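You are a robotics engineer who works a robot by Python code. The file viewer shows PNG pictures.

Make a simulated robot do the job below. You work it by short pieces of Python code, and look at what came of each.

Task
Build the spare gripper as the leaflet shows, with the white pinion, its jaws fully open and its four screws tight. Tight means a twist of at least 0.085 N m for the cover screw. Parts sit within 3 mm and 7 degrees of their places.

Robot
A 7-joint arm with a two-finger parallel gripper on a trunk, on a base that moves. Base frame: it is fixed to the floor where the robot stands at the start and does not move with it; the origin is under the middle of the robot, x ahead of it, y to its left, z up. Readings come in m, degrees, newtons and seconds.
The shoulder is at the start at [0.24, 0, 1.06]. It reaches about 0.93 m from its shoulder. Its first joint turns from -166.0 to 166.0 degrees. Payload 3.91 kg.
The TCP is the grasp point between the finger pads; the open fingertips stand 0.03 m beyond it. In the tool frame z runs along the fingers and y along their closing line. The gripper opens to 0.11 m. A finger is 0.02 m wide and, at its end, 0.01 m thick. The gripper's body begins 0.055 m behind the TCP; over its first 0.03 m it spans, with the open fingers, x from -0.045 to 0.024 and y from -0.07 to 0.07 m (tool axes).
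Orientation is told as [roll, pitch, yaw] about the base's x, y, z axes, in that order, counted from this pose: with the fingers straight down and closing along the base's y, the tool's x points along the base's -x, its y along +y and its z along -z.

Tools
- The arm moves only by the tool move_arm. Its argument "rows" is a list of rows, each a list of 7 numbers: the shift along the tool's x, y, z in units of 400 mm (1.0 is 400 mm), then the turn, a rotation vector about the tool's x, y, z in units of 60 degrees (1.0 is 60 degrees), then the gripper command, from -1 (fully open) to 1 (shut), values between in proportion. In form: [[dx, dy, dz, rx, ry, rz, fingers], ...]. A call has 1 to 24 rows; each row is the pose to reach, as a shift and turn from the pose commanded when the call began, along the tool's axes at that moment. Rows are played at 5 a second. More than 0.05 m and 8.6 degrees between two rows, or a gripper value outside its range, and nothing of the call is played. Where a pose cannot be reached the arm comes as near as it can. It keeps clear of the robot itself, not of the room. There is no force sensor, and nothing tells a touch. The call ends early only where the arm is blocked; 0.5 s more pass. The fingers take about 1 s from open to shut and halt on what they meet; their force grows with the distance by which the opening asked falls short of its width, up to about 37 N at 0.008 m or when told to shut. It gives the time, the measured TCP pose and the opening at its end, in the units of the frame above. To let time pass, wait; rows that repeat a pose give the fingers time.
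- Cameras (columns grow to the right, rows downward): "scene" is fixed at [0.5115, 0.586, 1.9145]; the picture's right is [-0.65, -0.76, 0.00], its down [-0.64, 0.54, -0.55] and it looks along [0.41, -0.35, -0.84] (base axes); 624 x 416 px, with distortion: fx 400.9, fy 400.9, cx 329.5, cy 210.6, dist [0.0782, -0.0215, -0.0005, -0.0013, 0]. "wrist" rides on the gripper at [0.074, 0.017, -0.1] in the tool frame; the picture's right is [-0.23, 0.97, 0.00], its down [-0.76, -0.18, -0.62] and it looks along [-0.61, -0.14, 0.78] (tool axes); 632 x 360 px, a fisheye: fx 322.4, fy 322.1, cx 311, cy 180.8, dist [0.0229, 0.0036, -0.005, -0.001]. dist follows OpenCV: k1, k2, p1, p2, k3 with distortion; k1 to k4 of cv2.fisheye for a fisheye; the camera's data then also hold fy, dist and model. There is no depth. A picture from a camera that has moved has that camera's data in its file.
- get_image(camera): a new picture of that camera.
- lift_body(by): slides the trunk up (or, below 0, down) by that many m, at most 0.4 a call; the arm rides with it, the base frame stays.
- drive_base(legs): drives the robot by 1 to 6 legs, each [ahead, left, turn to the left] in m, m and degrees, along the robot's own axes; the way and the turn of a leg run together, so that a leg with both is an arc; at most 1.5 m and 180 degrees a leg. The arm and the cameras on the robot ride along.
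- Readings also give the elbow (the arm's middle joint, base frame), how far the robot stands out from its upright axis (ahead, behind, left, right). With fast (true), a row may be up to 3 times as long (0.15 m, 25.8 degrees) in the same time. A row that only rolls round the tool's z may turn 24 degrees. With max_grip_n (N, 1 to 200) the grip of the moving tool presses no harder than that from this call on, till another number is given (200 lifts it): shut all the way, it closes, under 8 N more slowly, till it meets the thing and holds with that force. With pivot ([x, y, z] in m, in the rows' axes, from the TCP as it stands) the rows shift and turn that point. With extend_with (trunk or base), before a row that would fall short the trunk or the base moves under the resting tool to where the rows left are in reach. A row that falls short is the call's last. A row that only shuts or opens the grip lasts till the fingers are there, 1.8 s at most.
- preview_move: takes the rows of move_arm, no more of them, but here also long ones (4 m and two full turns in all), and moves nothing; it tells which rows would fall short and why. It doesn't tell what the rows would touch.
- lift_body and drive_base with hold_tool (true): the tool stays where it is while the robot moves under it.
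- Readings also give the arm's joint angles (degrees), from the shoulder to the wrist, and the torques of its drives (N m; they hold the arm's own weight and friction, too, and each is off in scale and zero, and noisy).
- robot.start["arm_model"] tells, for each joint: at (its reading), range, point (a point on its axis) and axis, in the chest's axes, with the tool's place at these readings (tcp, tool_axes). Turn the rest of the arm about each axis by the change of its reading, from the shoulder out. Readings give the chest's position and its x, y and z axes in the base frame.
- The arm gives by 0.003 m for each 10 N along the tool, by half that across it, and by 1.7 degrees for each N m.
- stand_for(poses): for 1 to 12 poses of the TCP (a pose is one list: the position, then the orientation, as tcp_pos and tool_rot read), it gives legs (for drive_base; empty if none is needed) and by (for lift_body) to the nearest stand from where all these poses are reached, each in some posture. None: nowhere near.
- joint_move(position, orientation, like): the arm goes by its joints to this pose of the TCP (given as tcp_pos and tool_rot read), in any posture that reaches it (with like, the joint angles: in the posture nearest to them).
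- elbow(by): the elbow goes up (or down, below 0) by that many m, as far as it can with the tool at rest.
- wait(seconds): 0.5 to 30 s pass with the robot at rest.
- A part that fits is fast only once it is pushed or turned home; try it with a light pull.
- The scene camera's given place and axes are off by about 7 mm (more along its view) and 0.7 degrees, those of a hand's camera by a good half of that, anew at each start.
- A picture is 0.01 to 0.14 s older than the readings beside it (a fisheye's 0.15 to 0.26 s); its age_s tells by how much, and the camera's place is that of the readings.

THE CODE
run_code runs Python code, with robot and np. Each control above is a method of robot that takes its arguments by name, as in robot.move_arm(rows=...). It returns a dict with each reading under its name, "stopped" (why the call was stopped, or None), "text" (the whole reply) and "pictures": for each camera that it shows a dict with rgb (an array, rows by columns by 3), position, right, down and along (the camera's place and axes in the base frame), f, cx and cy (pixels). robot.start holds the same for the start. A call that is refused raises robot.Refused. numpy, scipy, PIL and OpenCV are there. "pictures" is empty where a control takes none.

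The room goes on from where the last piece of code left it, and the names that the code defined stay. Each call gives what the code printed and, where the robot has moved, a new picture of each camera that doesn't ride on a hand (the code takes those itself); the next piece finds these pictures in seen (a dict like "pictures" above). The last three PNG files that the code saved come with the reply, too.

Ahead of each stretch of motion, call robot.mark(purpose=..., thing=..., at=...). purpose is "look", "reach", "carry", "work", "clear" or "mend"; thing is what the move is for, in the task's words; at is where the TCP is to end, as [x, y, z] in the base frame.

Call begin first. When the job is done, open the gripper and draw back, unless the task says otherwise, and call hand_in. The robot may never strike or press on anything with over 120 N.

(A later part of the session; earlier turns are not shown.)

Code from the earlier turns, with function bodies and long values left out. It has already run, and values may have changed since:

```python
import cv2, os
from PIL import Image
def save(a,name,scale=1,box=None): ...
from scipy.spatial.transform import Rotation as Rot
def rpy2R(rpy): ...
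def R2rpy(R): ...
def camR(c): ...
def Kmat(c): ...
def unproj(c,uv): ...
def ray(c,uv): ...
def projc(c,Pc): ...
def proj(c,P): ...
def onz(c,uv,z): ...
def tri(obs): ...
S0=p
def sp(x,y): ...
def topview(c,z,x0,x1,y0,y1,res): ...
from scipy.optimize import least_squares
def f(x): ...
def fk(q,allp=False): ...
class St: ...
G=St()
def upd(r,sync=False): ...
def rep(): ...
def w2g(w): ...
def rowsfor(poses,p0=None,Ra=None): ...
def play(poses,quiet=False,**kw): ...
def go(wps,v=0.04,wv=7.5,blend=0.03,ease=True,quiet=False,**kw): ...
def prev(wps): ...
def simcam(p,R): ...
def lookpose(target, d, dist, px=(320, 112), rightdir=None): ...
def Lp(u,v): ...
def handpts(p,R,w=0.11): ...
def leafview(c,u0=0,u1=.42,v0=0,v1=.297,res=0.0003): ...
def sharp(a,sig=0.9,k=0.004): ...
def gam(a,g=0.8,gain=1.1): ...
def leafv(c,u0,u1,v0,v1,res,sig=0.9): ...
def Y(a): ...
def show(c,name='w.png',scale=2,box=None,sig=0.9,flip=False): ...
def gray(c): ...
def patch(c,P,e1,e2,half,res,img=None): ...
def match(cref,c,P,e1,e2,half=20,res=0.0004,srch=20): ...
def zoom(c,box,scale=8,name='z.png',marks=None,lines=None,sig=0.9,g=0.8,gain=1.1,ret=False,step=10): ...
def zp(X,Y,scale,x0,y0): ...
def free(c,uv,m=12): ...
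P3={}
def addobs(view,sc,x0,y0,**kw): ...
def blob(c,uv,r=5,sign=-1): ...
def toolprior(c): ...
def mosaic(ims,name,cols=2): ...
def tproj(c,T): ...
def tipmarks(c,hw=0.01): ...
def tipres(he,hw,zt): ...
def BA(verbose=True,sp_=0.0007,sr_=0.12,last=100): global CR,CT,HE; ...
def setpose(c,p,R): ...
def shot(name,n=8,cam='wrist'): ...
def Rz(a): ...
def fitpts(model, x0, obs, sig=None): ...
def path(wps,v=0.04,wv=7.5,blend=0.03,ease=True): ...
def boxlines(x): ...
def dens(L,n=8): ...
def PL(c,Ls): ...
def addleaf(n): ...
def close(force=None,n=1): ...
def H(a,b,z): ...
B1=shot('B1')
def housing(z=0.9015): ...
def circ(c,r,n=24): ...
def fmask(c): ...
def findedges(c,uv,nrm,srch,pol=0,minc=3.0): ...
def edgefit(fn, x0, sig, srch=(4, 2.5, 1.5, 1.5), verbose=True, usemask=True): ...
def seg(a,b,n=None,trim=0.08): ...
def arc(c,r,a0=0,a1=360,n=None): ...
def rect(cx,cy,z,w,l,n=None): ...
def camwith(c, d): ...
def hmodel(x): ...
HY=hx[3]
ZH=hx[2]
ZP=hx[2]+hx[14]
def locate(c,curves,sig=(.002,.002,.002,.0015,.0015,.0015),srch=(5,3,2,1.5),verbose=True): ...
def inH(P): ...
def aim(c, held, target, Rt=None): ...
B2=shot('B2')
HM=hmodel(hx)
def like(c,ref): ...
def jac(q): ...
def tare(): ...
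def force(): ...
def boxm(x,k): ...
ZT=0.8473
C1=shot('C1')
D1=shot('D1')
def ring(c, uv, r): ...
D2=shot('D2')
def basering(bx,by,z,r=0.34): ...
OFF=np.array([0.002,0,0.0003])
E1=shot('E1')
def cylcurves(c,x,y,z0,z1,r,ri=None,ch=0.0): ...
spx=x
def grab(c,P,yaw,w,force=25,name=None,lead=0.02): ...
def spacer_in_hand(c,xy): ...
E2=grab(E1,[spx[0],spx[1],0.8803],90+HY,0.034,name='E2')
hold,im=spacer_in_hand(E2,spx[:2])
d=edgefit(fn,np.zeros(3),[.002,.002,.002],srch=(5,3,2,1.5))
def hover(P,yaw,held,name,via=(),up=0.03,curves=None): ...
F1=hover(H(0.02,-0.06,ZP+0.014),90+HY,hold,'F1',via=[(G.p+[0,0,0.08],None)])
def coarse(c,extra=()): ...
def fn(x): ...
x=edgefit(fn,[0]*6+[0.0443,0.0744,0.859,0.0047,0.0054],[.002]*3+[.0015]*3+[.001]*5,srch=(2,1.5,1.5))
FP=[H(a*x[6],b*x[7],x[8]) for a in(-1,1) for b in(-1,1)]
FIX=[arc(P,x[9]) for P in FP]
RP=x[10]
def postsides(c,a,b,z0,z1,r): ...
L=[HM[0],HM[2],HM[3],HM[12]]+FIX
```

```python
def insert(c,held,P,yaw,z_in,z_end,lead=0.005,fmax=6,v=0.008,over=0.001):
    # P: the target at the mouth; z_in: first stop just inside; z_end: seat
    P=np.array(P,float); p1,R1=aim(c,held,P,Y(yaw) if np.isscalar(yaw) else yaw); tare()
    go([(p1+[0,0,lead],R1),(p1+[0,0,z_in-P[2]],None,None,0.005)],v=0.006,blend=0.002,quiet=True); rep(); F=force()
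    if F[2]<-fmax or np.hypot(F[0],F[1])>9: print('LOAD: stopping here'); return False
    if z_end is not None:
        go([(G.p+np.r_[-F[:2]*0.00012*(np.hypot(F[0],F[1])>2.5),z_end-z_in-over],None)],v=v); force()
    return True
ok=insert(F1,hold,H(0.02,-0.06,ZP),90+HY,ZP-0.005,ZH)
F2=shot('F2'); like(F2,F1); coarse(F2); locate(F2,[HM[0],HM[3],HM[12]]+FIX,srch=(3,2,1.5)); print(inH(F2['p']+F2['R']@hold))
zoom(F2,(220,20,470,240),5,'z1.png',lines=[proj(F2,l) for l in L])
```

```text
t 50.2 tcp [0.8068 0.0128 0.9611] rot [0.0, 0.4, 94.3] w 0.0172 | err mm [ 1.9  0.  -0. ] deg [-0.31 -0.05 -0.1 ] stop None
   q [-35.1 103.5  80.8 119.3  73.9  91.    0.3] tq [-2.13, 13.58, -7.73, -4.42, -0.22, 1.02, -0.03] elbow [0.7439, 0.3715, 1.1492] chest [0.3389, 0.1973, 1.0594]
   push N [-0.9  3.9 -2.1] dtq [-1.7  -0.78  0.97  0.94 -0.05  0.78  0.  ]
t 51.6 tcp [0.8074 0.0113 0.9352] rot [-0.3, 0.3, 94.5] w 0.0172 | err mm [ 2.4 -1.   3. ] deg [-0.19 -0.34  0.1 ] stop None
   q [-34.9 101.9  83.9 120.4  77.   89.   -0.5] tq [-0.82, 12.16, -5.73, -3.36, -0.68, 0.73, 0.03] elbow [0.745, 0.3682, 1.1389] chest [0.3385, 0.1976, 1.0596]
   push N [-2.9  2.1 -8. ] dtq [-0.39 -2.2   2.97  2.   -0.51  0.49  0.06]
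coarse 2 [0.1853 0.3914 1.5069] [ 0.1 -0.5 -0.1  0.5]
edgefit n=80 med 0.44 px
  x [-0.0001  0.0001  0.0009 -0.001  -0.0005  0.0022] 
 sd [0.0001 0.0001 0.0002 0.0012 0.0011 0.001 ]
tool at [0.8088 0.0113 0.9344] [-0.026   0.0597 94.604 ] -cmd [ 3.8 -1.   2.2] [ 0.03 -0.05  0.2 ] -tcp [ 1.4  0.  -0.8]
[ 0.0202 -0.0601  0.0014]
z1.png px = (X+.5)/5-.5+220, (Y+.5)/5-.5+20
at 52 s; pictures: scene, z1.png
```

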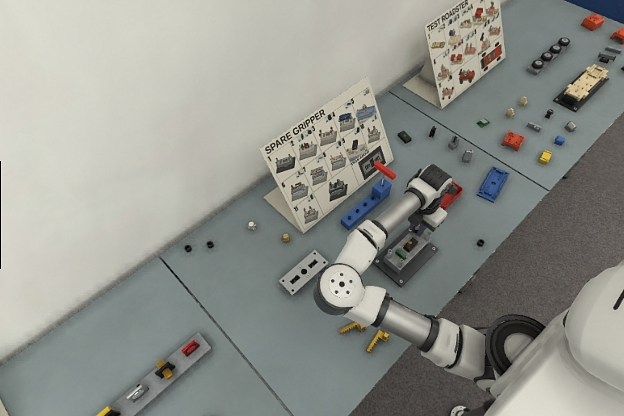

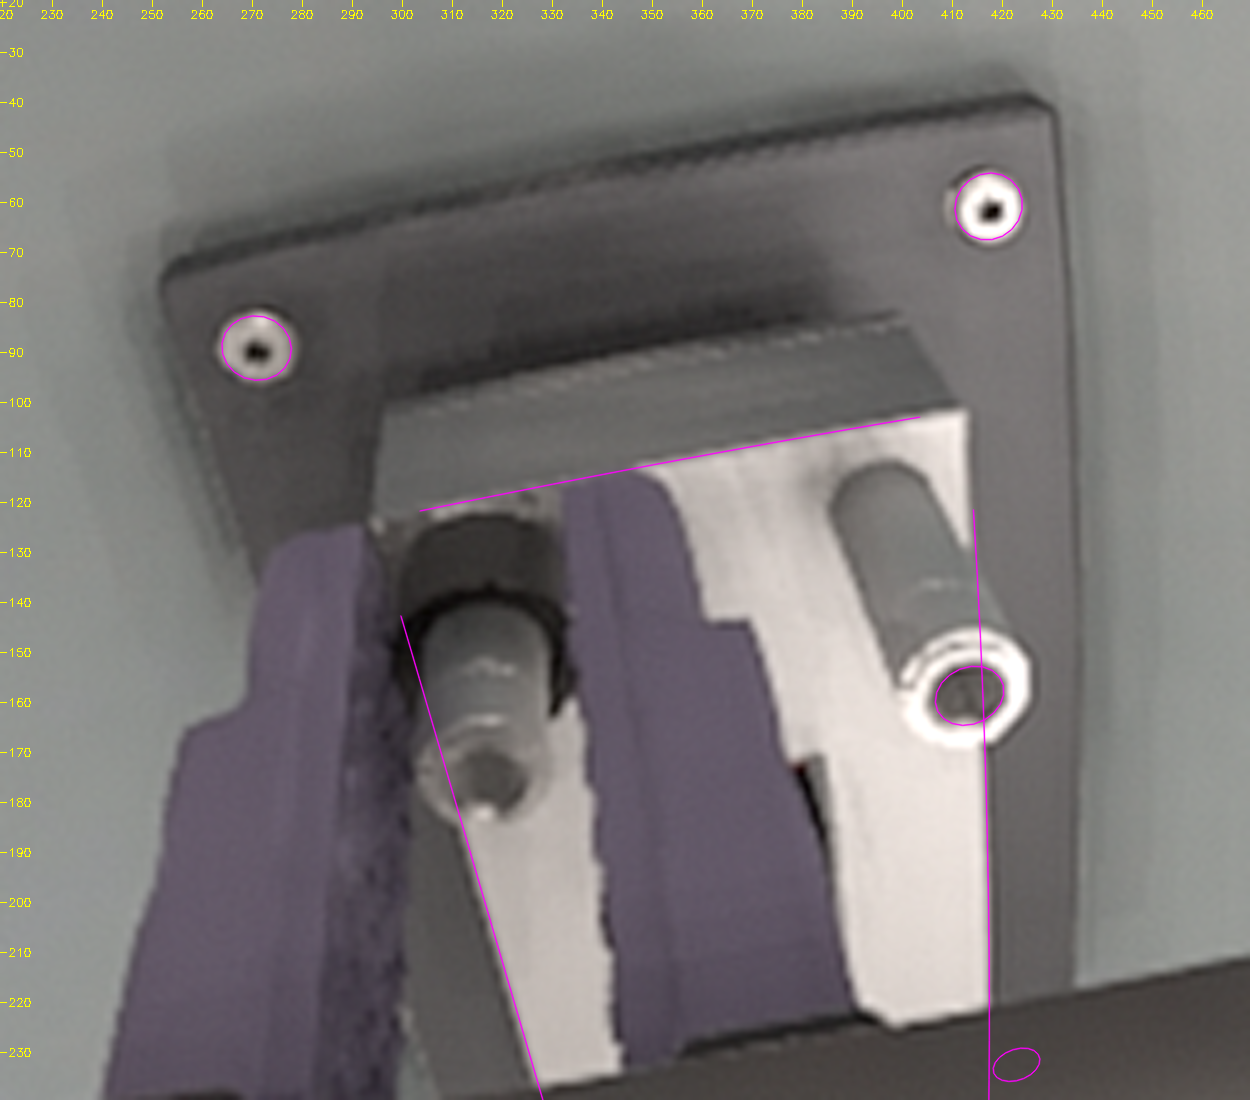

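```python
def release(w,thing,back=0.0015):
    robot.mark(purpose='clear',thing=thing,at=list(G.p+[0,0,0.05]))
    play([(G.p+[0,0,back],G.R,w2g(w))],quiet=True)
def over(P,yaw,w,name,via=(),up=0.03):
    p=np.array(P,float)-OFF
    go(list(via)+[(p+[0,0,up],Y(yaw) if np.isscalar(yaw) else yaw,w2g(w)),(p,None,None,0.025)],blend=0.02)
    c=shot(name); setpose(c,c['cp']+OFF,c['cR']); return c
def find_spacer(c,xy):
    def fn(x): return [(c,proj(c,l)) for l in cylcurves(c,x[0],x[1],ZT,ZT+0.0132,0.0089,0.0058)]
    x=edgefit(fn,xy,[.003,.003],srch=(6,4,2,1.5)); return x,zoom(c,(270,65,360,145),8,ret=True,lines=[u for _,u in fn(x)],gain=1.4)
release(0.03,'spacer',0.002)
robot.mark(purpose='reach',thing='spacer',at=[0.672,-0.1285,0.88])
E3=over([0.672,-0.1285,0.915],90+HY,0.032,'E3',via=[(G.p+[0,0,0.05],None,None,0.03),(H(-0.05,-0.14,0.985),None)])
xy,im1=find_spacer(E3,[0.672,-0.1285])
E4=grab(E3,[xy[0],xy[1],0.8803],90+HY,0.032,name='E4')
hold,im2=spacer_in_hand(E4,xy); mosaic([im1,im2],'z1.png')
```

```text
t 54.9 tcp [ 0.672  -0.1278  0.9151] rot [0.2, 0.0, 94.3] w 0.032 | err mm [2.  0.7 0.4] deg [-0.02  0.2  -0.18] stop None
   q [ -8.4 106.6  89.1 123.   75.2  81.7 -28. ] tq [-0.7, 13.2, -8.34, -4.72, -0.07, 0.09, -0.02] elbow [0.7862, 0.2144, 1.1619] chest [0.3387, 0.1976, 1.0595]
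edgefit n=40 med 0.13 px
  x [ 0.6697 -0.128 ] 
 sd [0.0001 0.0001]
t 57.6 tcp [ 0.6693 -0.1287  0.8815] rot [0.2, 0.0, 94.3] w 0.0171 | err mm [ 1.6 -0.7  1.5] deg [-0.02  0.2  -0.18] stop None
   q [ -7.4 104.5  93.6 124.   79.6  78.9 -29.6] tq [-0.69, 13.75, -8.44, -4.44, -0.11, 0.18, 0.0] elbow [0.7929, 0.2075, 1.1462] chest [0.3387, 0.1976, 1.0595]
edgefit n=34 med 0.32 px
  x [ 0.6698 -0.1264  0.0134] 
 sd [0.0001 0.0001 0.0002]
hold [-0.0015 -0.0002  0.033 ]
at 58 s; pictures: scene, z1.png
```

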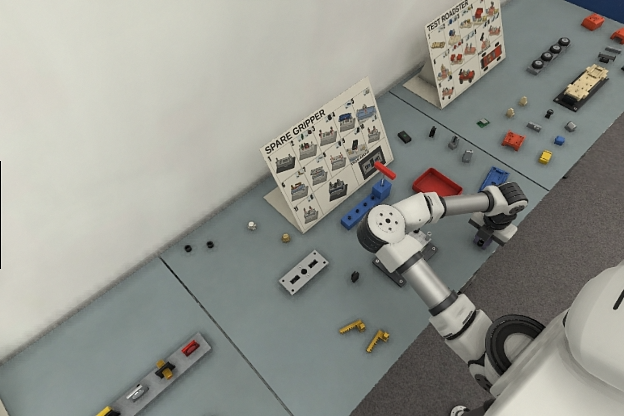

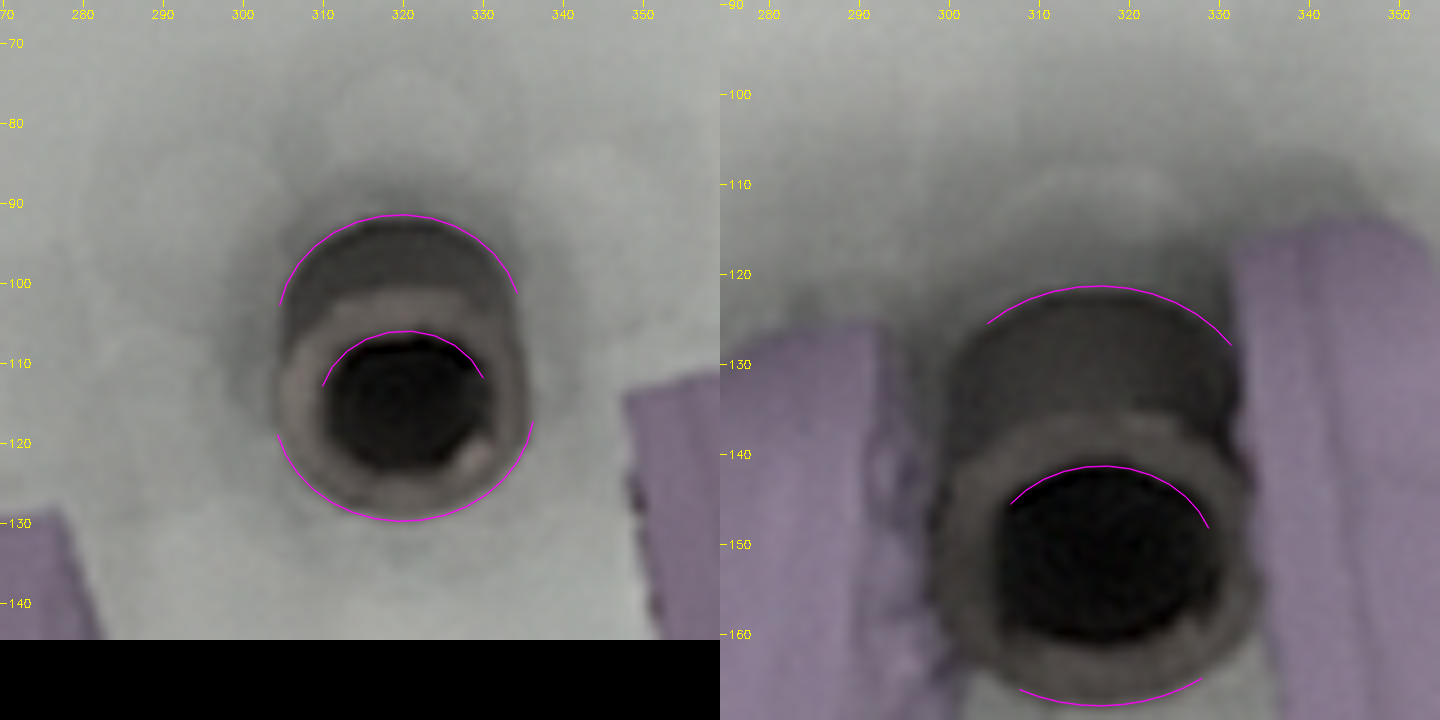

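```python
OFF=np.array([0.003,-0.001,0.0])
hold=hold+[0,0,0.0005]
robot.mark(purpose='carry',thing='spacer',at=list(H(-0.02,-0.06,0.934)))
F3=hover(H(-0.02,-0.06,ZP+0.012),90+HY,hold,'F3',via=[(G.p+[0,0,0.08],None)])
coarse(F3); L=[HM[0],HM[3],HM[14]]+FIX; locate(F3,L,srch=(3,2,1.5)); print(inH(F3['p']+F3['R']@hold))
zoom(F3,(170,0,450,240),5,'z1.png',lines=[proj(F3,l) for l in L+postsides(F3,-.02,-.06,ZH,ZP,0.0052)])
if np.linalg.norm(inH(F3['p']+F3['R']@hold)[:2]-[-.02,-.06])<0.003:
    ok=insert(F3,hold,H(-0.02,-0.06,ZP),90+HY,ZP-0.005,ZH,over=0.0003)
    F4=shot('F4'); show(F4)
```

```text
t 59.9 tcp [0.7646 0.0085 0.9763] rot [0.0, -0.1, 94.4] w 0.0171 | err mm [-1.2 -0.8 -2.1] deg [ 0.1   0.01 -0.08] stop None
   q [-35.4 105.3  77.3 124.9  70.3  91.4  -5.7] tq [-1.14, 12.8, -8.38, -5.22, -0.04, 0.1, -0.04] elbow [0.7408, 0.3681, 1.1612] chest [0.3387, 0.1976, 1.0596]
coarse 2 [-2.6044  0.1575  0.1337] [ 0.  -0.2  0.   0.2]
edgefit n=76 med 0.21 px
  x [-0.0001 -0.      0.0005 -0.0006 -0.0003  0.0011] 
 sd [0.0001 0.0002 0.0003 0.0012 0.0011 0.0011]
tool at [0.7661 0.0084 0.979 ] [-0.0137  0.036  94.541 ] -cmd [ 0.3 -0.9  0.6] [-0.03 -0.02  0.07] -tcp [ 1.5 -0.1  2.7]
[-0.0226 -0.0597  0.0455]
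z1.png px = (X+.5)/5-.5+170, (Y+.5)/5-.5+0
t 61.4 tcp [0.769  0.0092 0.9665] rot [0.0, 0.0, 94.4] w 0.0174 | err mm [0.5 0.  5.7] deg [-0.03 -0.02 -0.01] stop None
   q [-35.4 104.4  79.  124.6  71.8  90.7  -5.1] tq [0.13, 10.65, -3.38, -4.17, 0.27, -0.35, 0.0] elbow [0.7427, 0.3704, 1.156] chest [0.3381, 0.1977, 1.0587]
   push N [  1.3  -2.6 -15.5] dtq [ 1.27 -2.15  5.    1.05  0.31 -0.45  0.04]
LOAD: stopping here
at 61 s; pictures: scene, z1.png, w.png
```

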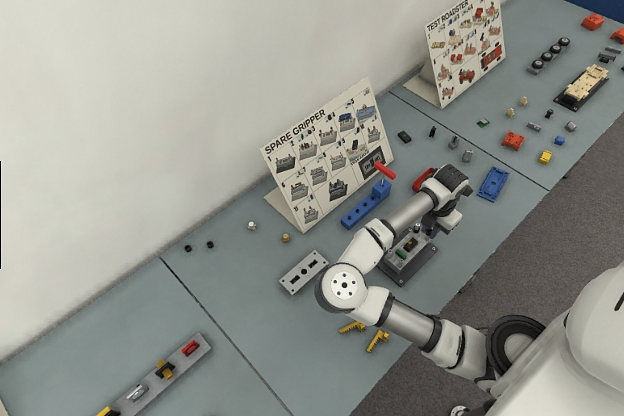

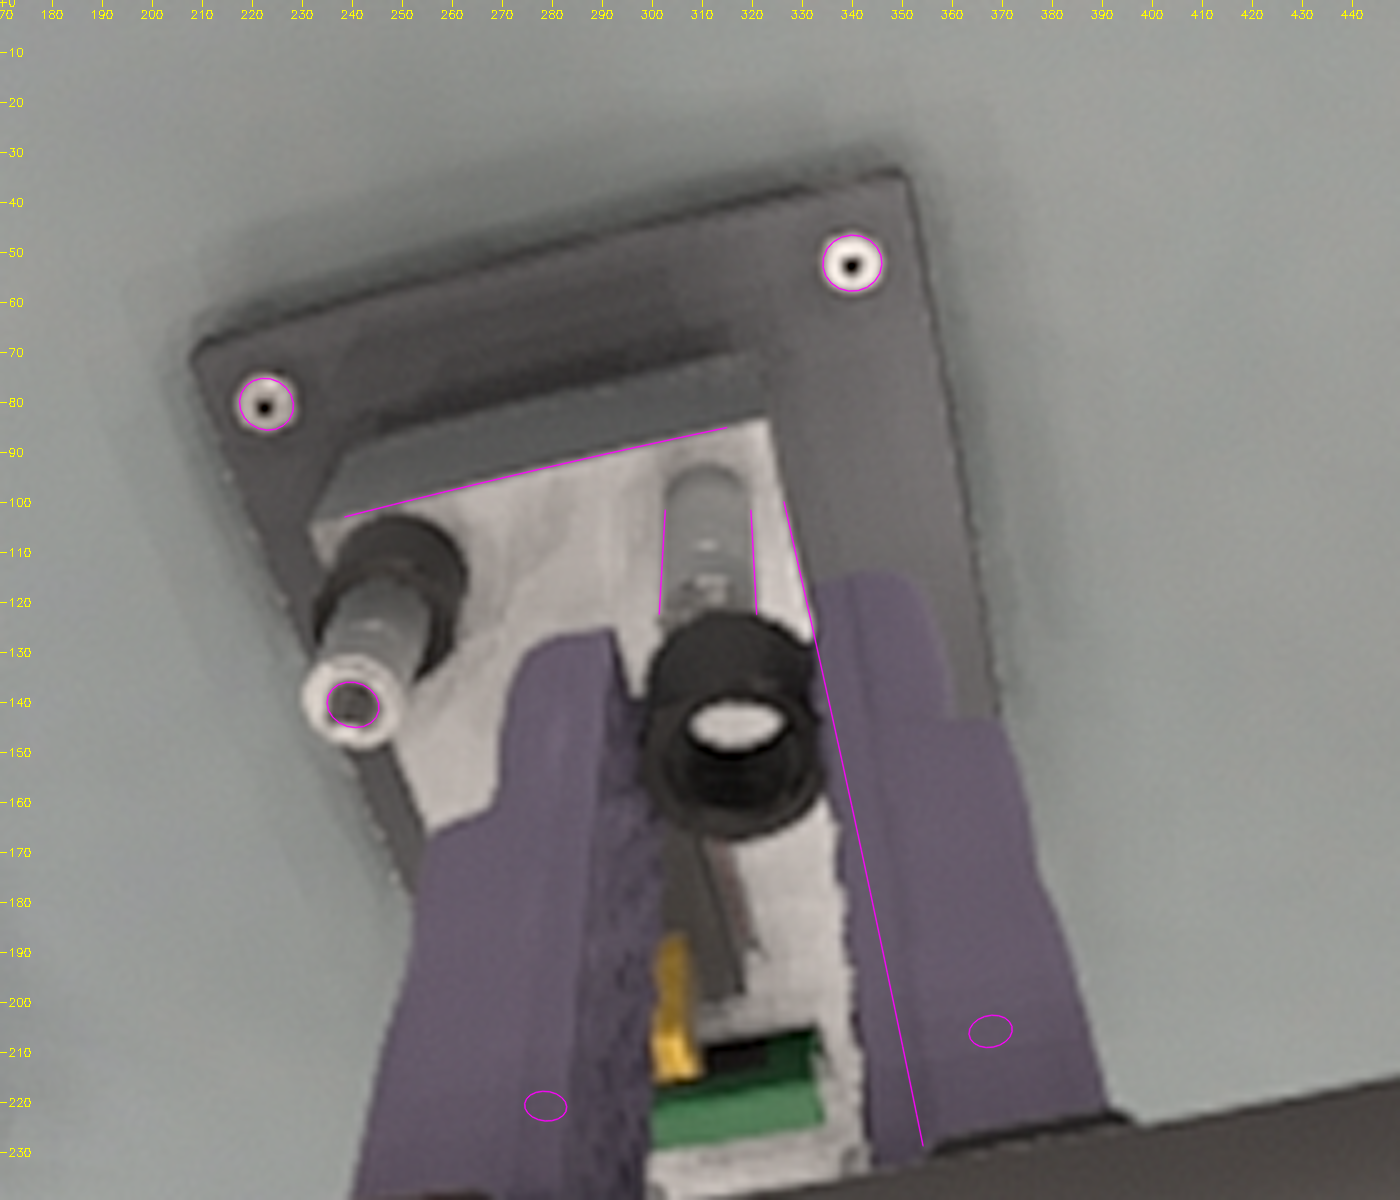

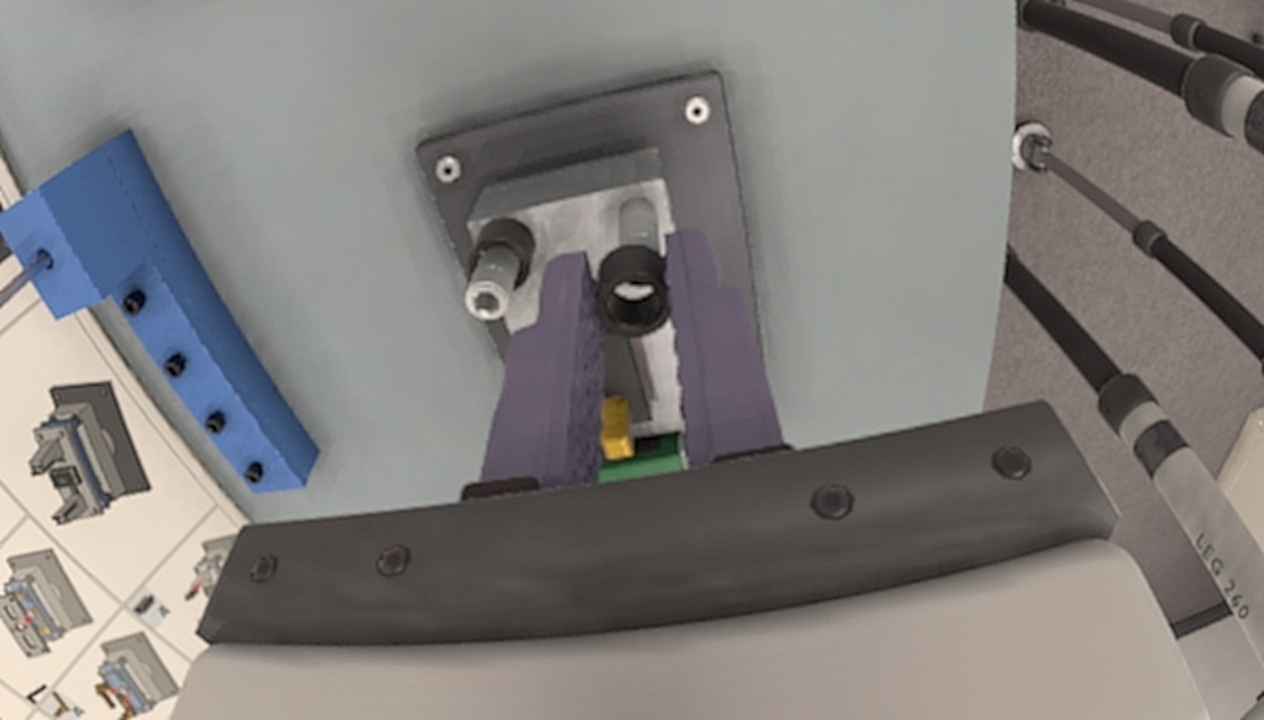

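```python
setpose(F4,F4['cp']+[0.001,0,0.005],F4['cR']); coarse(F4); locate(F4,L,srch=(3,2,1.5)); print(inH(F4['p']+F4['R']@hold))
hl=lambda c,h:[proj(c,l) for l in [circ(c['p']+c['R']@h,0.0089),circ(c['p']+c['R']@h+[0,0,0.0132],0.0089)]]
mosaic([zoom(F3,(275,85,355,175),9,ret=True,gain=1.6,lines=hl(F3,hold)),zoom(F4,(275,85,355,175),9,ret=True,gain=1.6,lines=hl(F4,hold)+[(proj(F4,l),(0,255,0)) for l in [circ(H(-.02,-.06,ZP),0.0052)]+postsides(F4,-.02,-.06,ZH,ZP,0.0052)])],'z1.png')
```

```text
coarse 2 [ 1.2438  0.3719 -0.5743] [-0.2 -0.2  0.2  0.2]
edgefit n=71 med 0.23 px
  x [-0.0002  0.0002  0.0003 -0.0013 -0.0008  0.0012] 
 sd [0.0001 0.0002 0.0003 0.0012 0.0011 0.0011]
tool at [0.7705 0.0097 0.9655] [-0.0241  0.0405 94.4778] -cmd [2.  0.6 4.8] [-0.07 -0.04  0.07] -tcp [ 1.5  0.5 -1. ]
[-0.0182 -0.0587  0.032 ]
at 61 s; pictures: z1.png
```

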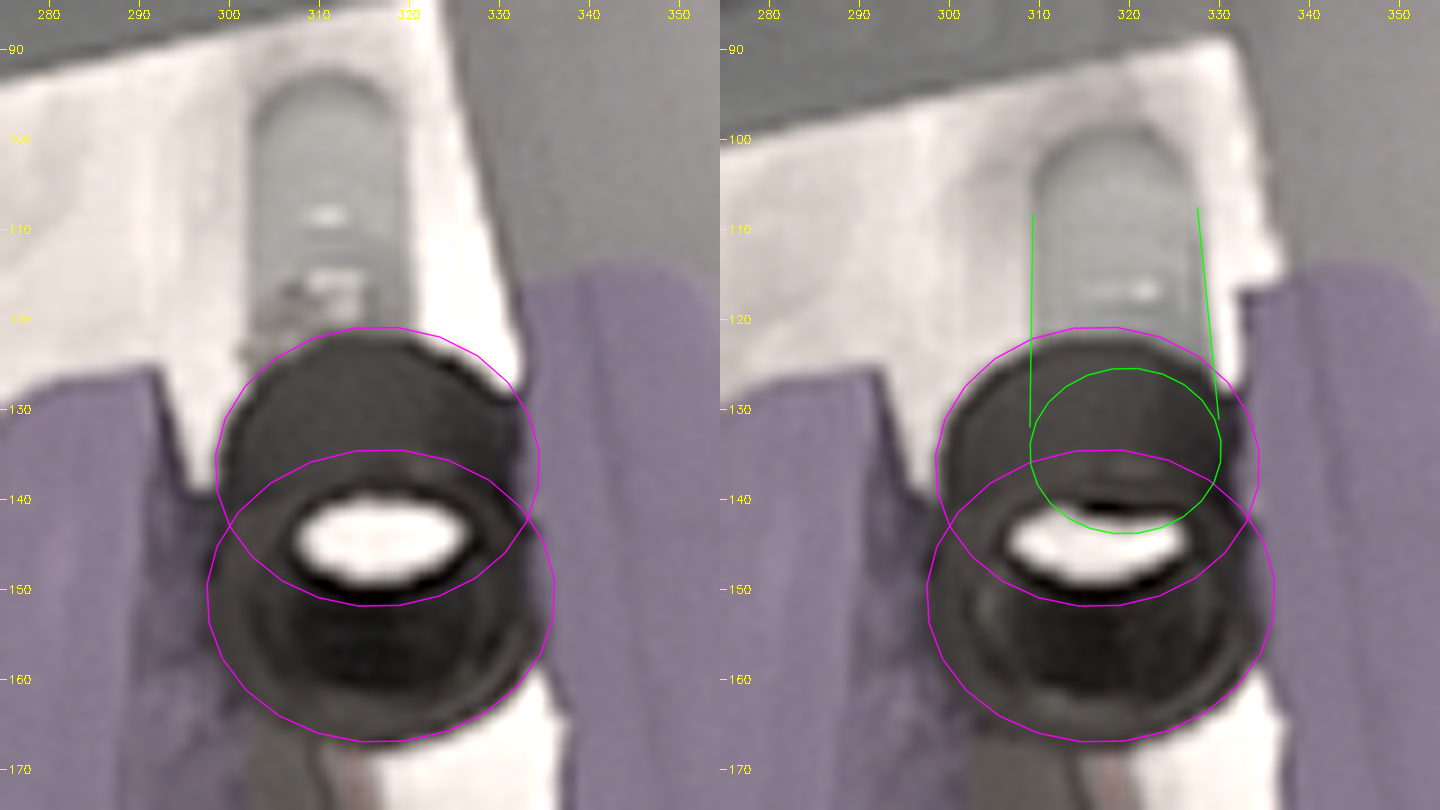

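```python
CNT=[0]
def measure(curves,ref,extra_off=(0,0,0),name=None,useco=True):
    CNT[0]+=1; c=shot(name or 'm%d'%CNT[0],6); like(c,ref); setpose(c,c['p']+np.array(extra_off),c['R'])
    if useco: coarse(c)
    locate(c,curves,srch=(3,2,1.5),verbose=False); return c
def settle(c,held,P,yaw,curves,tol=0.0006,n=3,gain=0.85):
    # bring the held point over P (at P's height), measuring after each nudge
    Rt=Y(yaw) if np.isscalar(yaw) else yaw
    for i in range(n+1):
        e=np.array(P)-(c['p']+c['R']@held); er=Rot.from_matrix(Rt@c['R'].T).as_rotvec(degrees=True); print('  off mm',np.round(Rz(-HY)@-e*1e3,2),'deg',np.round(-er,2))
        if (np.hypot(e[0],e[1])<tol and abs(e[2])<0.004) or i==n: break
        p1,R1=aim(c,held,P,Rt); 
        if i>0: p1=G.p+(p1-G.p)*gain
        go([(p1,R1)],v=0.008,quiet=True); c=measure(curves,c)
    return c
robot.mark(purpose='mend',thing='spacer',at=list(H(-0.02,-0.06,0.934)))
go([(G.p+[0,0,0.0045],None),(G.p+Rz(HY)@[-0.0018,-0.0013,0]+[0,0,0.007],None)],v=0.004,blend=0.001)
c=measure(L,F4,(0,0,-0.0045)); c=settle(c,hold,H(-.02,-.06,ZP+0.002),90+HY,L)
```

```text
t 62.6 tcp [0.7681 0.0062 0.9685] rot [-0.1, -0.1, 94.4] w 0.0171 | err mm [ 1.3 -1.5  0.7] deg [ 0.07 -0.11 -0.01] stop None
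   q [-35.1 104.8  78.6 124.7  71.5  90.7  -5.6] tq [-0.69, 13.13, -8.27, -5.08, -0.18, 0.2, 0.0] elbow [0.7409, 0.3669, 1.1594] chest [0.3393, 0.1968, 1.0595]
coarse 2 [ 1.4629 -1.1777 -1.5818] [-0.3 -0.1  0.3  0.1]
tool at [0.7702 0.0075 0.9655] [-0.0792  0.0881 94.527 ] -cmd [ 3.4 -0.2 -2.3] [-0.12 -0.1   0.12] -tcp [ 2.1  1.3 -3. ]
  off mm [ 1.38 -0.92 -2.92] deg [-0.08 -0.09  0.05]
coarse 2 [-0.3062 -0.5349  0.6415] [ 0.1 -0.2 -0.1  0.2]
tool at [0.7681 0.0078 0.9697] [-0.105   0.0746 94.5317] -cmd [ 2.7 -0.7 -1. ] [-0.18 -0.21  0.17] -tcp [ 1.3 -0.8 -1.6]
  off mm [-0.67 -0.51  1.31] deg [-0.07 -0.11  0.06]
coarse 2 [-0.9017  0.189   0.4545] [ 0.1 -0.1 -0.1  0.1]
tool at [0.7677 0.0084 0.9698] [ 0.0119  0.0338 94.4866] -cmd [ 1.7 -0.5  0.2] [-0.22 -0.2   0.18] -tcp [ 1.  -1.1 -0.7]
  off mm [-1.1   0.19  1.35] deg [-0.03  0.01  0.01]
coarse 2 [ 0.5071  0.0517 -0.4331] [-0.1 -0.2  0.1  0.2]
tool at [0.7691 0.0085 0.9679] [-0.0274  0.0065 94.5315] -cmd [ 2.2 -0.4 -0.5] [-0.22 -0.23  0.24] -tcp [ 0.   0.2 -2.5]
  off mm [ 0.34  0.17 -0.48] deg [-0.   -0.03  0.06]
at 64 s; pictures: scene
```

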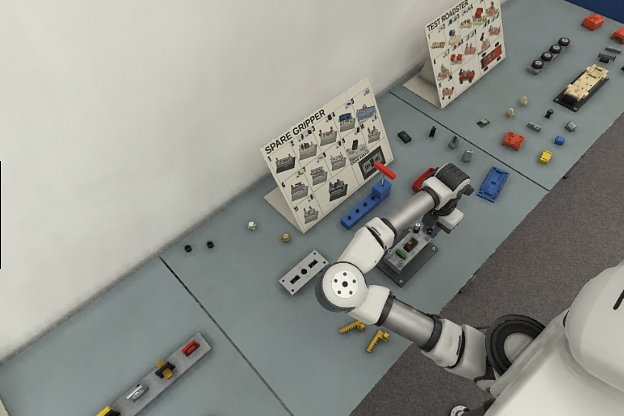

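```python
import time
_shot=shot
def shot(name,n=8,cam='wrist',pause=0.6):
    time.sleep(pause); return _shot(name,n,cam)
c2=measure(L,c); print(inH(c2['p']+c2['R']@hold)); print(np.abs(c2['f32']-c['f32']).mean())
```

```text
coarse 2 [-0.0006 -0.044  -0.0474] [-0.  -0.1  0.1  0.2]
tool at [0.7691 0.0085 0.9679] [-0.0331  0.0105 94.5603] -cmd [ 2.2 -0.4 -0.5] [-0.22 -0.24  0.27] -tcp [ 0.   0.2 -2.5]
[-0.0197 -0.0598  0.0344]
3.6291227
at 64 s; pictures: none, as the robot has not moved
```

```python
def push(z_in,z_end,fmax=6,v=0.008):
    # straight down from here by z_in (check), then on to z_end
    p0=G.p.copy(); tare(); go([(p0-[0,0,z_in],None)],v=0.005,quiet=True); F=force()
    if F[2]<-fmax or np.hypot(F[0],F[1])>9: print('LOAD: stopping here'); rep(); return False
    if z_end is not None:
        go([(p0+np.r_[-F[:2]*0.00012*(np.hypot(F[0],F[1])>2.5),-z_end],None)],v=v); force()
    return True
robot.mark(purpose='carry',thing='spacer',at=list(H(-0.02,-0.06,0.934)))
ok=push(0.006,0.0344)
F5=shot('F5'); show(F5)
```

```text
push N [ 1.7 -1.9 -1.4] dtq [ 0.27 -0.51  0.01 -0.56  0.36 -0.37 -0.01]
t 67.0 tcp [0.7678 0.0095 0.934 ] rot [0.1, -0.2, 94.3] w 0.0171 | err mm [ 1.1  0.4 -0. ] deg [-0.03 -0.09  0.01] stop None
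   q [-34.9 101.8  82.7 126.4  76.1  88.9  -6.5] tq [-0.61, 12.83, -8.07, -4.84, 0.06, 0.01, 0.02] elbow [0.7442, 0.367, 1.1408] chest [0.3399, 0.1976, 1.0607]
   push N [ 0.3 -0.8 -1. ] dtq [-0.23 -0.31 -0.04  0.7   0.17 -0.22 -0.03]
at 67 s; pictures: scene, w.png
```

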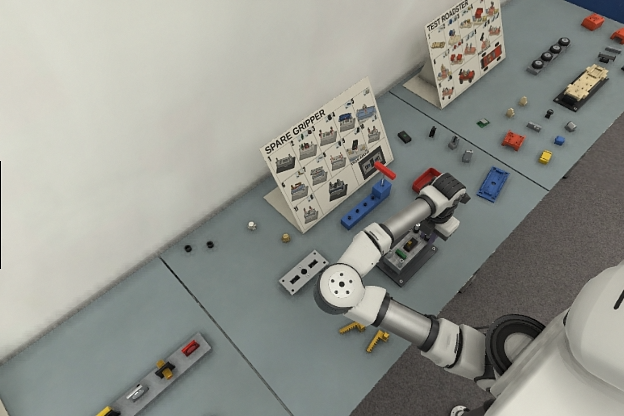

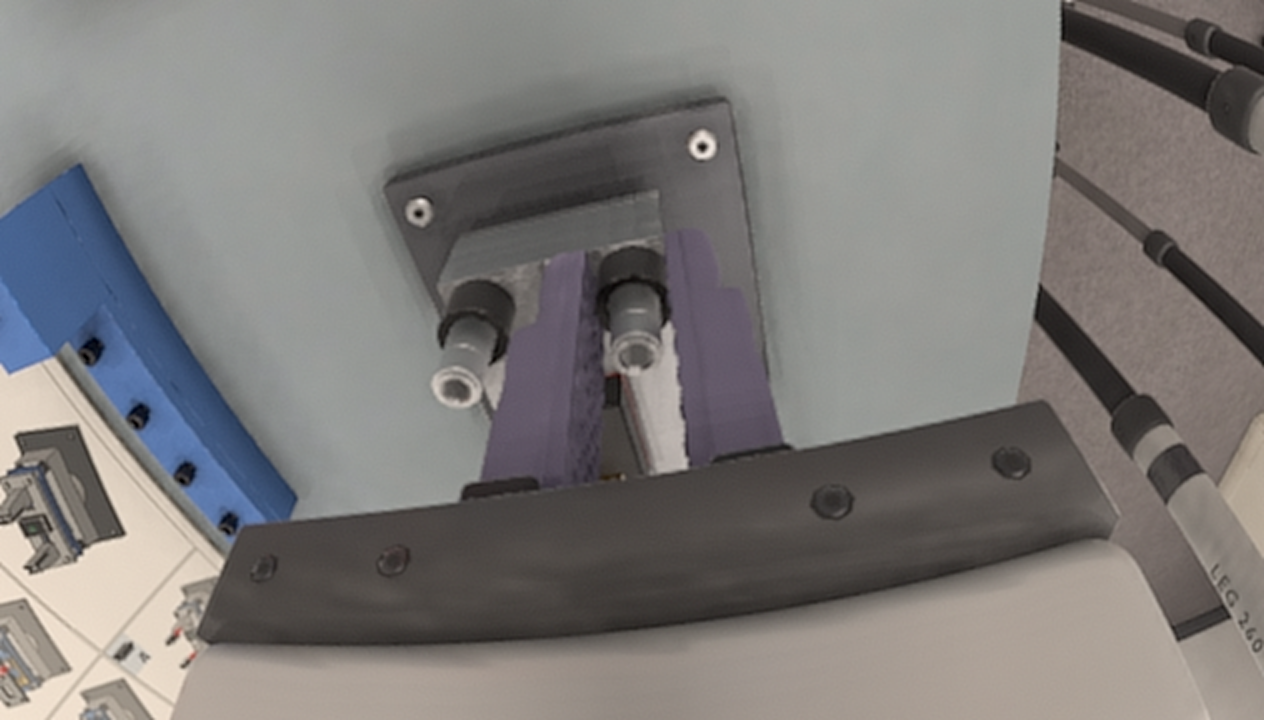

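```python
h=lambda a,b:(a/2,b/2)
print('front right collar',tri([(E1,h(1168,305)),(F4,h(1215,88)),(D1,h(1232,35)),(E2,h(1198,338))]))
print('front left collar',tri([(F4,h(1128,402)),(D1,h(1152,358)),(F5,h(1140,420))]))
print('rear right foot',tri([(E1,h(1030,82)),(E2,h(1045,86))]),onz(E1,h(1030,82),0.01),'rear left foot',onz(F4,h(1032,147),0.01))
# top of the front left leg: the ray through the letters, cut with the leg's own plane
for uv in [h(1200,540),h(1243,612)]:
    for z in (0.7,0.8,0.85): print(uv,z,onz(F4,uv,z))
print('table edge',onz(F4,[h(1015,20),h(990,380)],ZT),onz(B1,[h(110,520),h(1260,330)],ZT))
```

```text
front right collar (array([0.3123, 0.0398, 0.6798]), [1.4834816299579896, 2.398857635453759, 2.4398689699964, 1.1633131417491285])
front left collar (array([0.3164, 0.3527, 0.6863]), [0.9674229037114866, 0.8480750258542421, 0.2546601362363077])
rear right foot (array([0.0795, 0.0267, 0.0627]), [0.782505157905011, 0.8100349356586892]) [0.0448 0.044  0.01  ] rear left foot [0.038 0.354 0.01 ]
(600.0, 270.0) 0.7 [0.0188 0.6711 0.7   ]
(600.0, 270.0) 0.8 [0.2195 0.4712 0.8   ]
(600.0, 270.0) 0.85 [0.3199 0.3712 0.85  ]
(621.5, 306.0) 0.7 [-0.409   1.0901  0.7   ]
(621.5, 306.0) 0.8 [-0.0926  0.7769  0.8   ]
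(621.5, 306.0) 0.85 [0.0656 0.6203 0.85  ]
table edge [[ 0.6226 -0.031   0.8473]
 [ 0.6072  0.1425  0.8473]] [[ 0.5774  0.5568  0.8473]
 [ 0.6399 -0.2968  0.8473]]
at 67 s; pictures: none, as the robot has not moved
```

```python
release(0.03,'spacer',0.0)
go([(G.p+[0,0,0.05],None,None,0.03),(G.p+[0.05,0.02,0.075],Y(70))],quiet=True)
def drive(dx,dy,hd=None):
    # to the place (dx,dy) in the base frame with heading hd
    ch=np.array(G.r['chest position']); ax=np.array(G.r['chest axes'])[0]; h0=np.degrees(np.arctan2(ax[1],ax[0])); b=ch[:2]-0.14*ax[:2]
    hd=h0 if hd is None else hd; t=hd-h0
    d=Rz(-(h0+t/2))[:2,:2]@(np.array([dx,dy])-b); print('from',b,h0,'leg',d,t)
    pr=G.p-np.r_[b,0]; Rr=G.R; 
    r=robot.drive_base(legs=[[float(d[0]),float(d[1]),float(t)]]); print(r['text'])
    ch=np.array(r['chest position']); ax=np.array(r['chest axes'])[0]; h1=np.degrees(np.arctan2(ax[1],ax[0])); b1=ch[:2]-0.14*ax[:2]
    G.p=np.r_[b1,0]+Rz(h1-h0)@pr; G.R=Rz(h1-h0)@Rr; upd(r); rep()
robot.mark(purpose='reach',thing='spacer',at=[1.186,0.488,0.88])
drive(0.228,0.45,4.3)
```

```text
from [0.1998 0.1976] 0.005729577932209639 leg [0.0377 0.2512] 4.2942704220677905
clock: 72.5
tcp_pos: [0.8562, 0.3251, 1.0092]
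tool_rot: [0.1, 0.2, 74.3]
grip_width: 0.0303
joint angles: [-36.2, 102.4, 73.7, 115.7, 71.4, 98.8, 27.3]
joint torques: [-0.77, 14.22, -8.54, -5.13, -0.15, 0.19, 0.01]
elbow: [0.7529, 0.6666, 1.1475]
trunk travel left (down, up): [-0.576, 0.107]
robot x, y, heading: [0.2254, 0.4443, 4.2]
stands out: [0.68, 0.34, 0.34, 0.34]
chest position: [0.3665, 0.4566, 1.0602]
chest axes: [[0.9971, 0.0757, -0.0001], [-0.0757, 0.9971, -0.0002], [0.0001, 0.0002, 1.0]]
t 72.5 tcp [0.8562 0.3251 1.0092] rot [0.1, 0.2, 74.3] w 0.0303 | err mm [1.4 0.5 0.2] deg [-0.17  0.15 -0.04] stop None
   q [-36.2 102.4  73.7 115.7  71.4  98.8  27.3] tq [-0.77, 14.22, -8.54, -5.13, -0.15, 0.19, 0.01] elbow [0.7529, 0.6666, 1.1475] chest [0.3665, 0.4566, 1.0602]
at 73 s; pictures: scene
```

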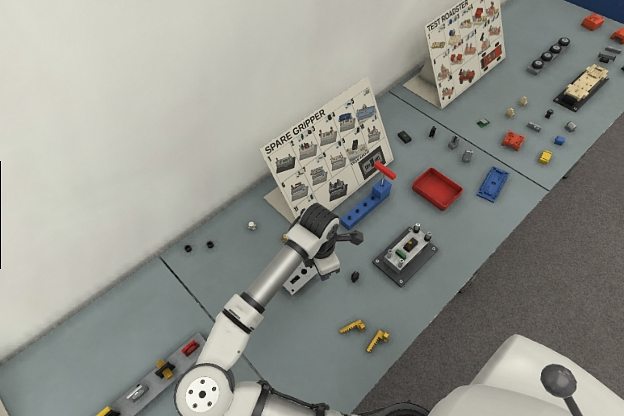

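```python
OFF=np.array([0.002,0.0,0.0])
RT=lambda yaw:rpy2R([0,-15,yaw])
GP=np.array([0,0,0.026])
def tcp_for(P,R,held): return np.array(P)-R@held
pg=tcp_for([1.1864,0.4878,ZT+0.009],RT(4.5),GP); pg3=tcp_for([1.217,0.5434,ZT+0.009],RT(4.5),GP)
prev([([1.03,0.45,0.98],rpy2R([0,-8,35])),(pg+[0,0,0.06],RT(4.5)),(pg,None),(pg3+[0,0,0.04],None),(pg3,None)])
print('wall',onz(C1,[(5,207),(115,262)],ZT),onz(S0,[sp(0,600),sp(190,470),(100,290)],ZT))
E5=over(pg+[0,0,0.03],RT(4.5),0.032,'E5',via=[([1.03,0.45,0.98],rpy2R([0,-8,35]))]); show(E5)
```

```text
every row is in reach
wall [[1.2915 0.2247 0.8473]
 [1.2787 0.4096 0.8473]] [[1.276  0.3997 0.8473]
 [1.2868 0.2099 0.8473]
 [1.2558 0.7862 0.8473]]
t 75.8 tcp [1.1799 0.4879 0.9095] rot [0.1, -15.1, 4.2] w 0.0324 | err mm [ 2.2  0.6 -1.9] deg [ 0.1  -0.09 -0.27] stop None
   q [-26.7  93.3  87.9  58.5  96.3  80.7 147.6] tq [-0.55, 21.66, -7.93, -3.2, 0.03, -0.03, -0.03] elbow [0.7951, 0.6209, 1.086] chest [0.366, 0.4573, 1.0605]
at 76 s; pictures: scene, w.png
```

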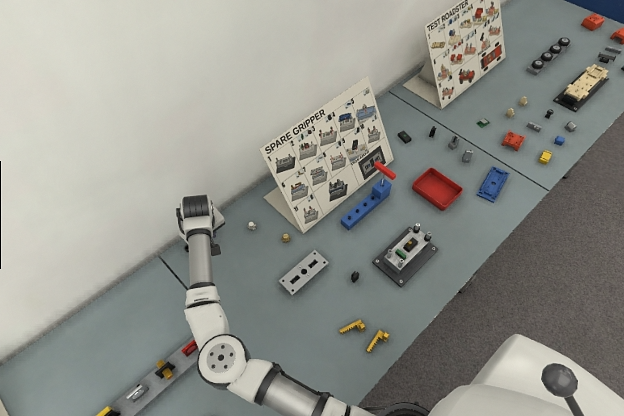

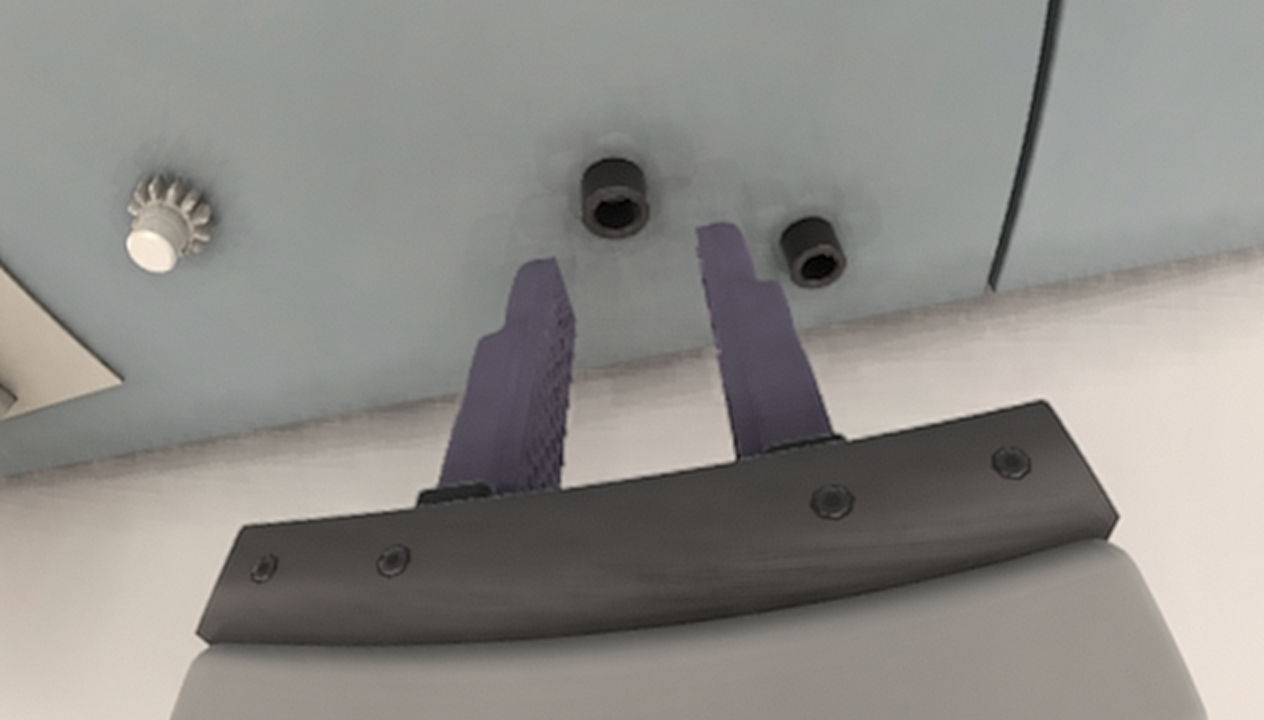

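```python
def fn(x):
    o=camwith(E5,np.r_[0,0,x[4],0,0,0]); return [(E5,proj(o,l)) for l in cylcurves(E5,x[0],x[1],ZT,ZT+0.0132,0.0089,0.0058)+cylcurves(E5,x[2],x[3],ZT,ZT+0.0132,0.0089,0.0058)]
x=edgefit(fn,[1.1864,0.4878,1.217,0.5434,0],[.004]*4+[.003],srch=(7,5,3,2,1.5)); print(np.hypot(x[0]-x[2],x[1]-x[3]),np.linalg.norm((P3['sp3']-P3['sp4'])[:2]))
a=zoom(E5,(280,65,440,155),8,ret=True,lines=[u for _,u in fn(x)],gain=1.4)
b=zoom(E5,(55,78,115,145),11,ret=True,g=1.5,gain=1.1,sig=1.0)
mosaic([a,b],'z1.png',1)
top=lambda c,u,r:blob(c,u,r,1)
print('pinion top',tri([(C1,zp(865-600,381,10,50,160)),(E5,(75.3,126)),(S0,np.array(sp(126,655)))]))
```

```text
edgefit n=71 med 0.11 px
  x [ 1.1845  0.4851  1.2149  0.5411 -0.0013] 
 sd [0.0003 0.0001 0.0004 0.0002 0.0004]
0.06365443977888423 0.06328209772012235
pinion top (array([1.1565, 0.3574, 0.8694]), [1.0199981818846748, 2.779620134594813, 0.21608327845218872])
at 76 s; pictures: z1.png
```

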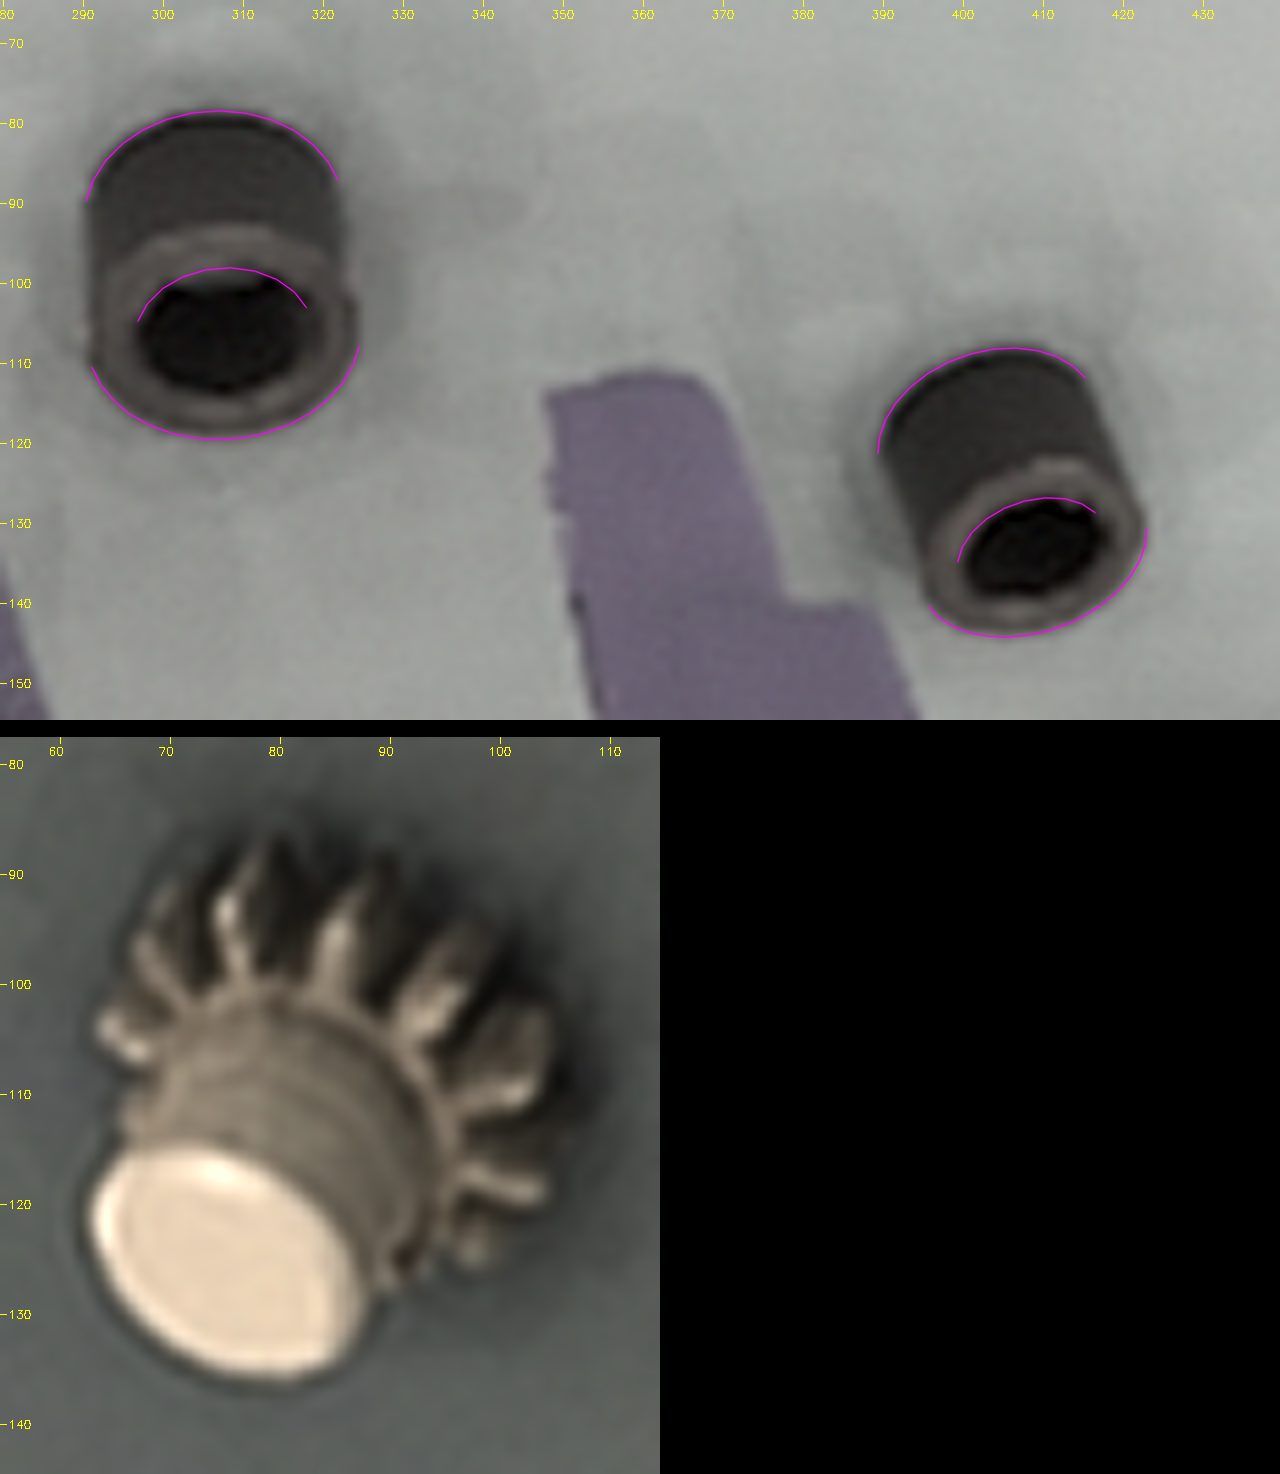

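```python
setpose(E5,E5['p']+[0,0,x[4]],E5['R']); far=x.copy()
def grabT(c,P,R,held,w,force=25,name=None,lead=0.015):
    p1,R1=aim(c,held,P,R)
    go([(p1+[0,0,lead],R1,w2g(w)),(p1,None,None,0.012)],quiet=True); close(force)
    n=shot(name); like(n,c); return n
E6=grabT(E5,[far[0],far[1],ZT+0.009],RT(4.5),GP,0.032,name='E6')
def fn(d):
    o=camwith(E6,np.r_[d,0,0,0]); return [(E6,proj(o,l)) for l in cylcurves(E6,far[2],far[3],ZT,ZT+0.0132,0.0089,0.0058)]
d=edgefit(fn,np.zeros(3),[.002,.002,.0012],srch=(5,3,2,1.5)); setpose(E6,E6['p']+d,E6['R'])
hold,im=spacer_in_hand(E6,far[:2]); Image.fromarray(im).save('z1.png'); show(E6)
```

```text
t 78.0 tcp [1.1774 0.4854 0.8815] rot [0.0, -15.1, 4.3] w 0.017 | err mm [ 1.6  0.8 -1.2] deg [ 0.01 -0.1  -0.2 ] stop None
   q [-27.2  91.4  89.3  60.3  97.5  78.7 146.2] tq [-0.81, 21.82, -8.19, -2.97, 0.03, -0.03, 0.01] elbow [0.7928, 0.6233, 1.0709] chest [0.366, 0.4573, 1.0605]
edgefit n=40 med 0.14 px
  x [-0.001  -0.0015  0.0003] 
 sd [0.0005 0.0002 0.0004]
edgefit n=34 med 0.18 px
  x [1.1845 0.4834 0.0134] 
 sd [0.0001 0.0001 0.0001]
hold [ 0.0014 -0.0002  0.0353]
at 78 s; pictures: scene, z1.png, w.png
```

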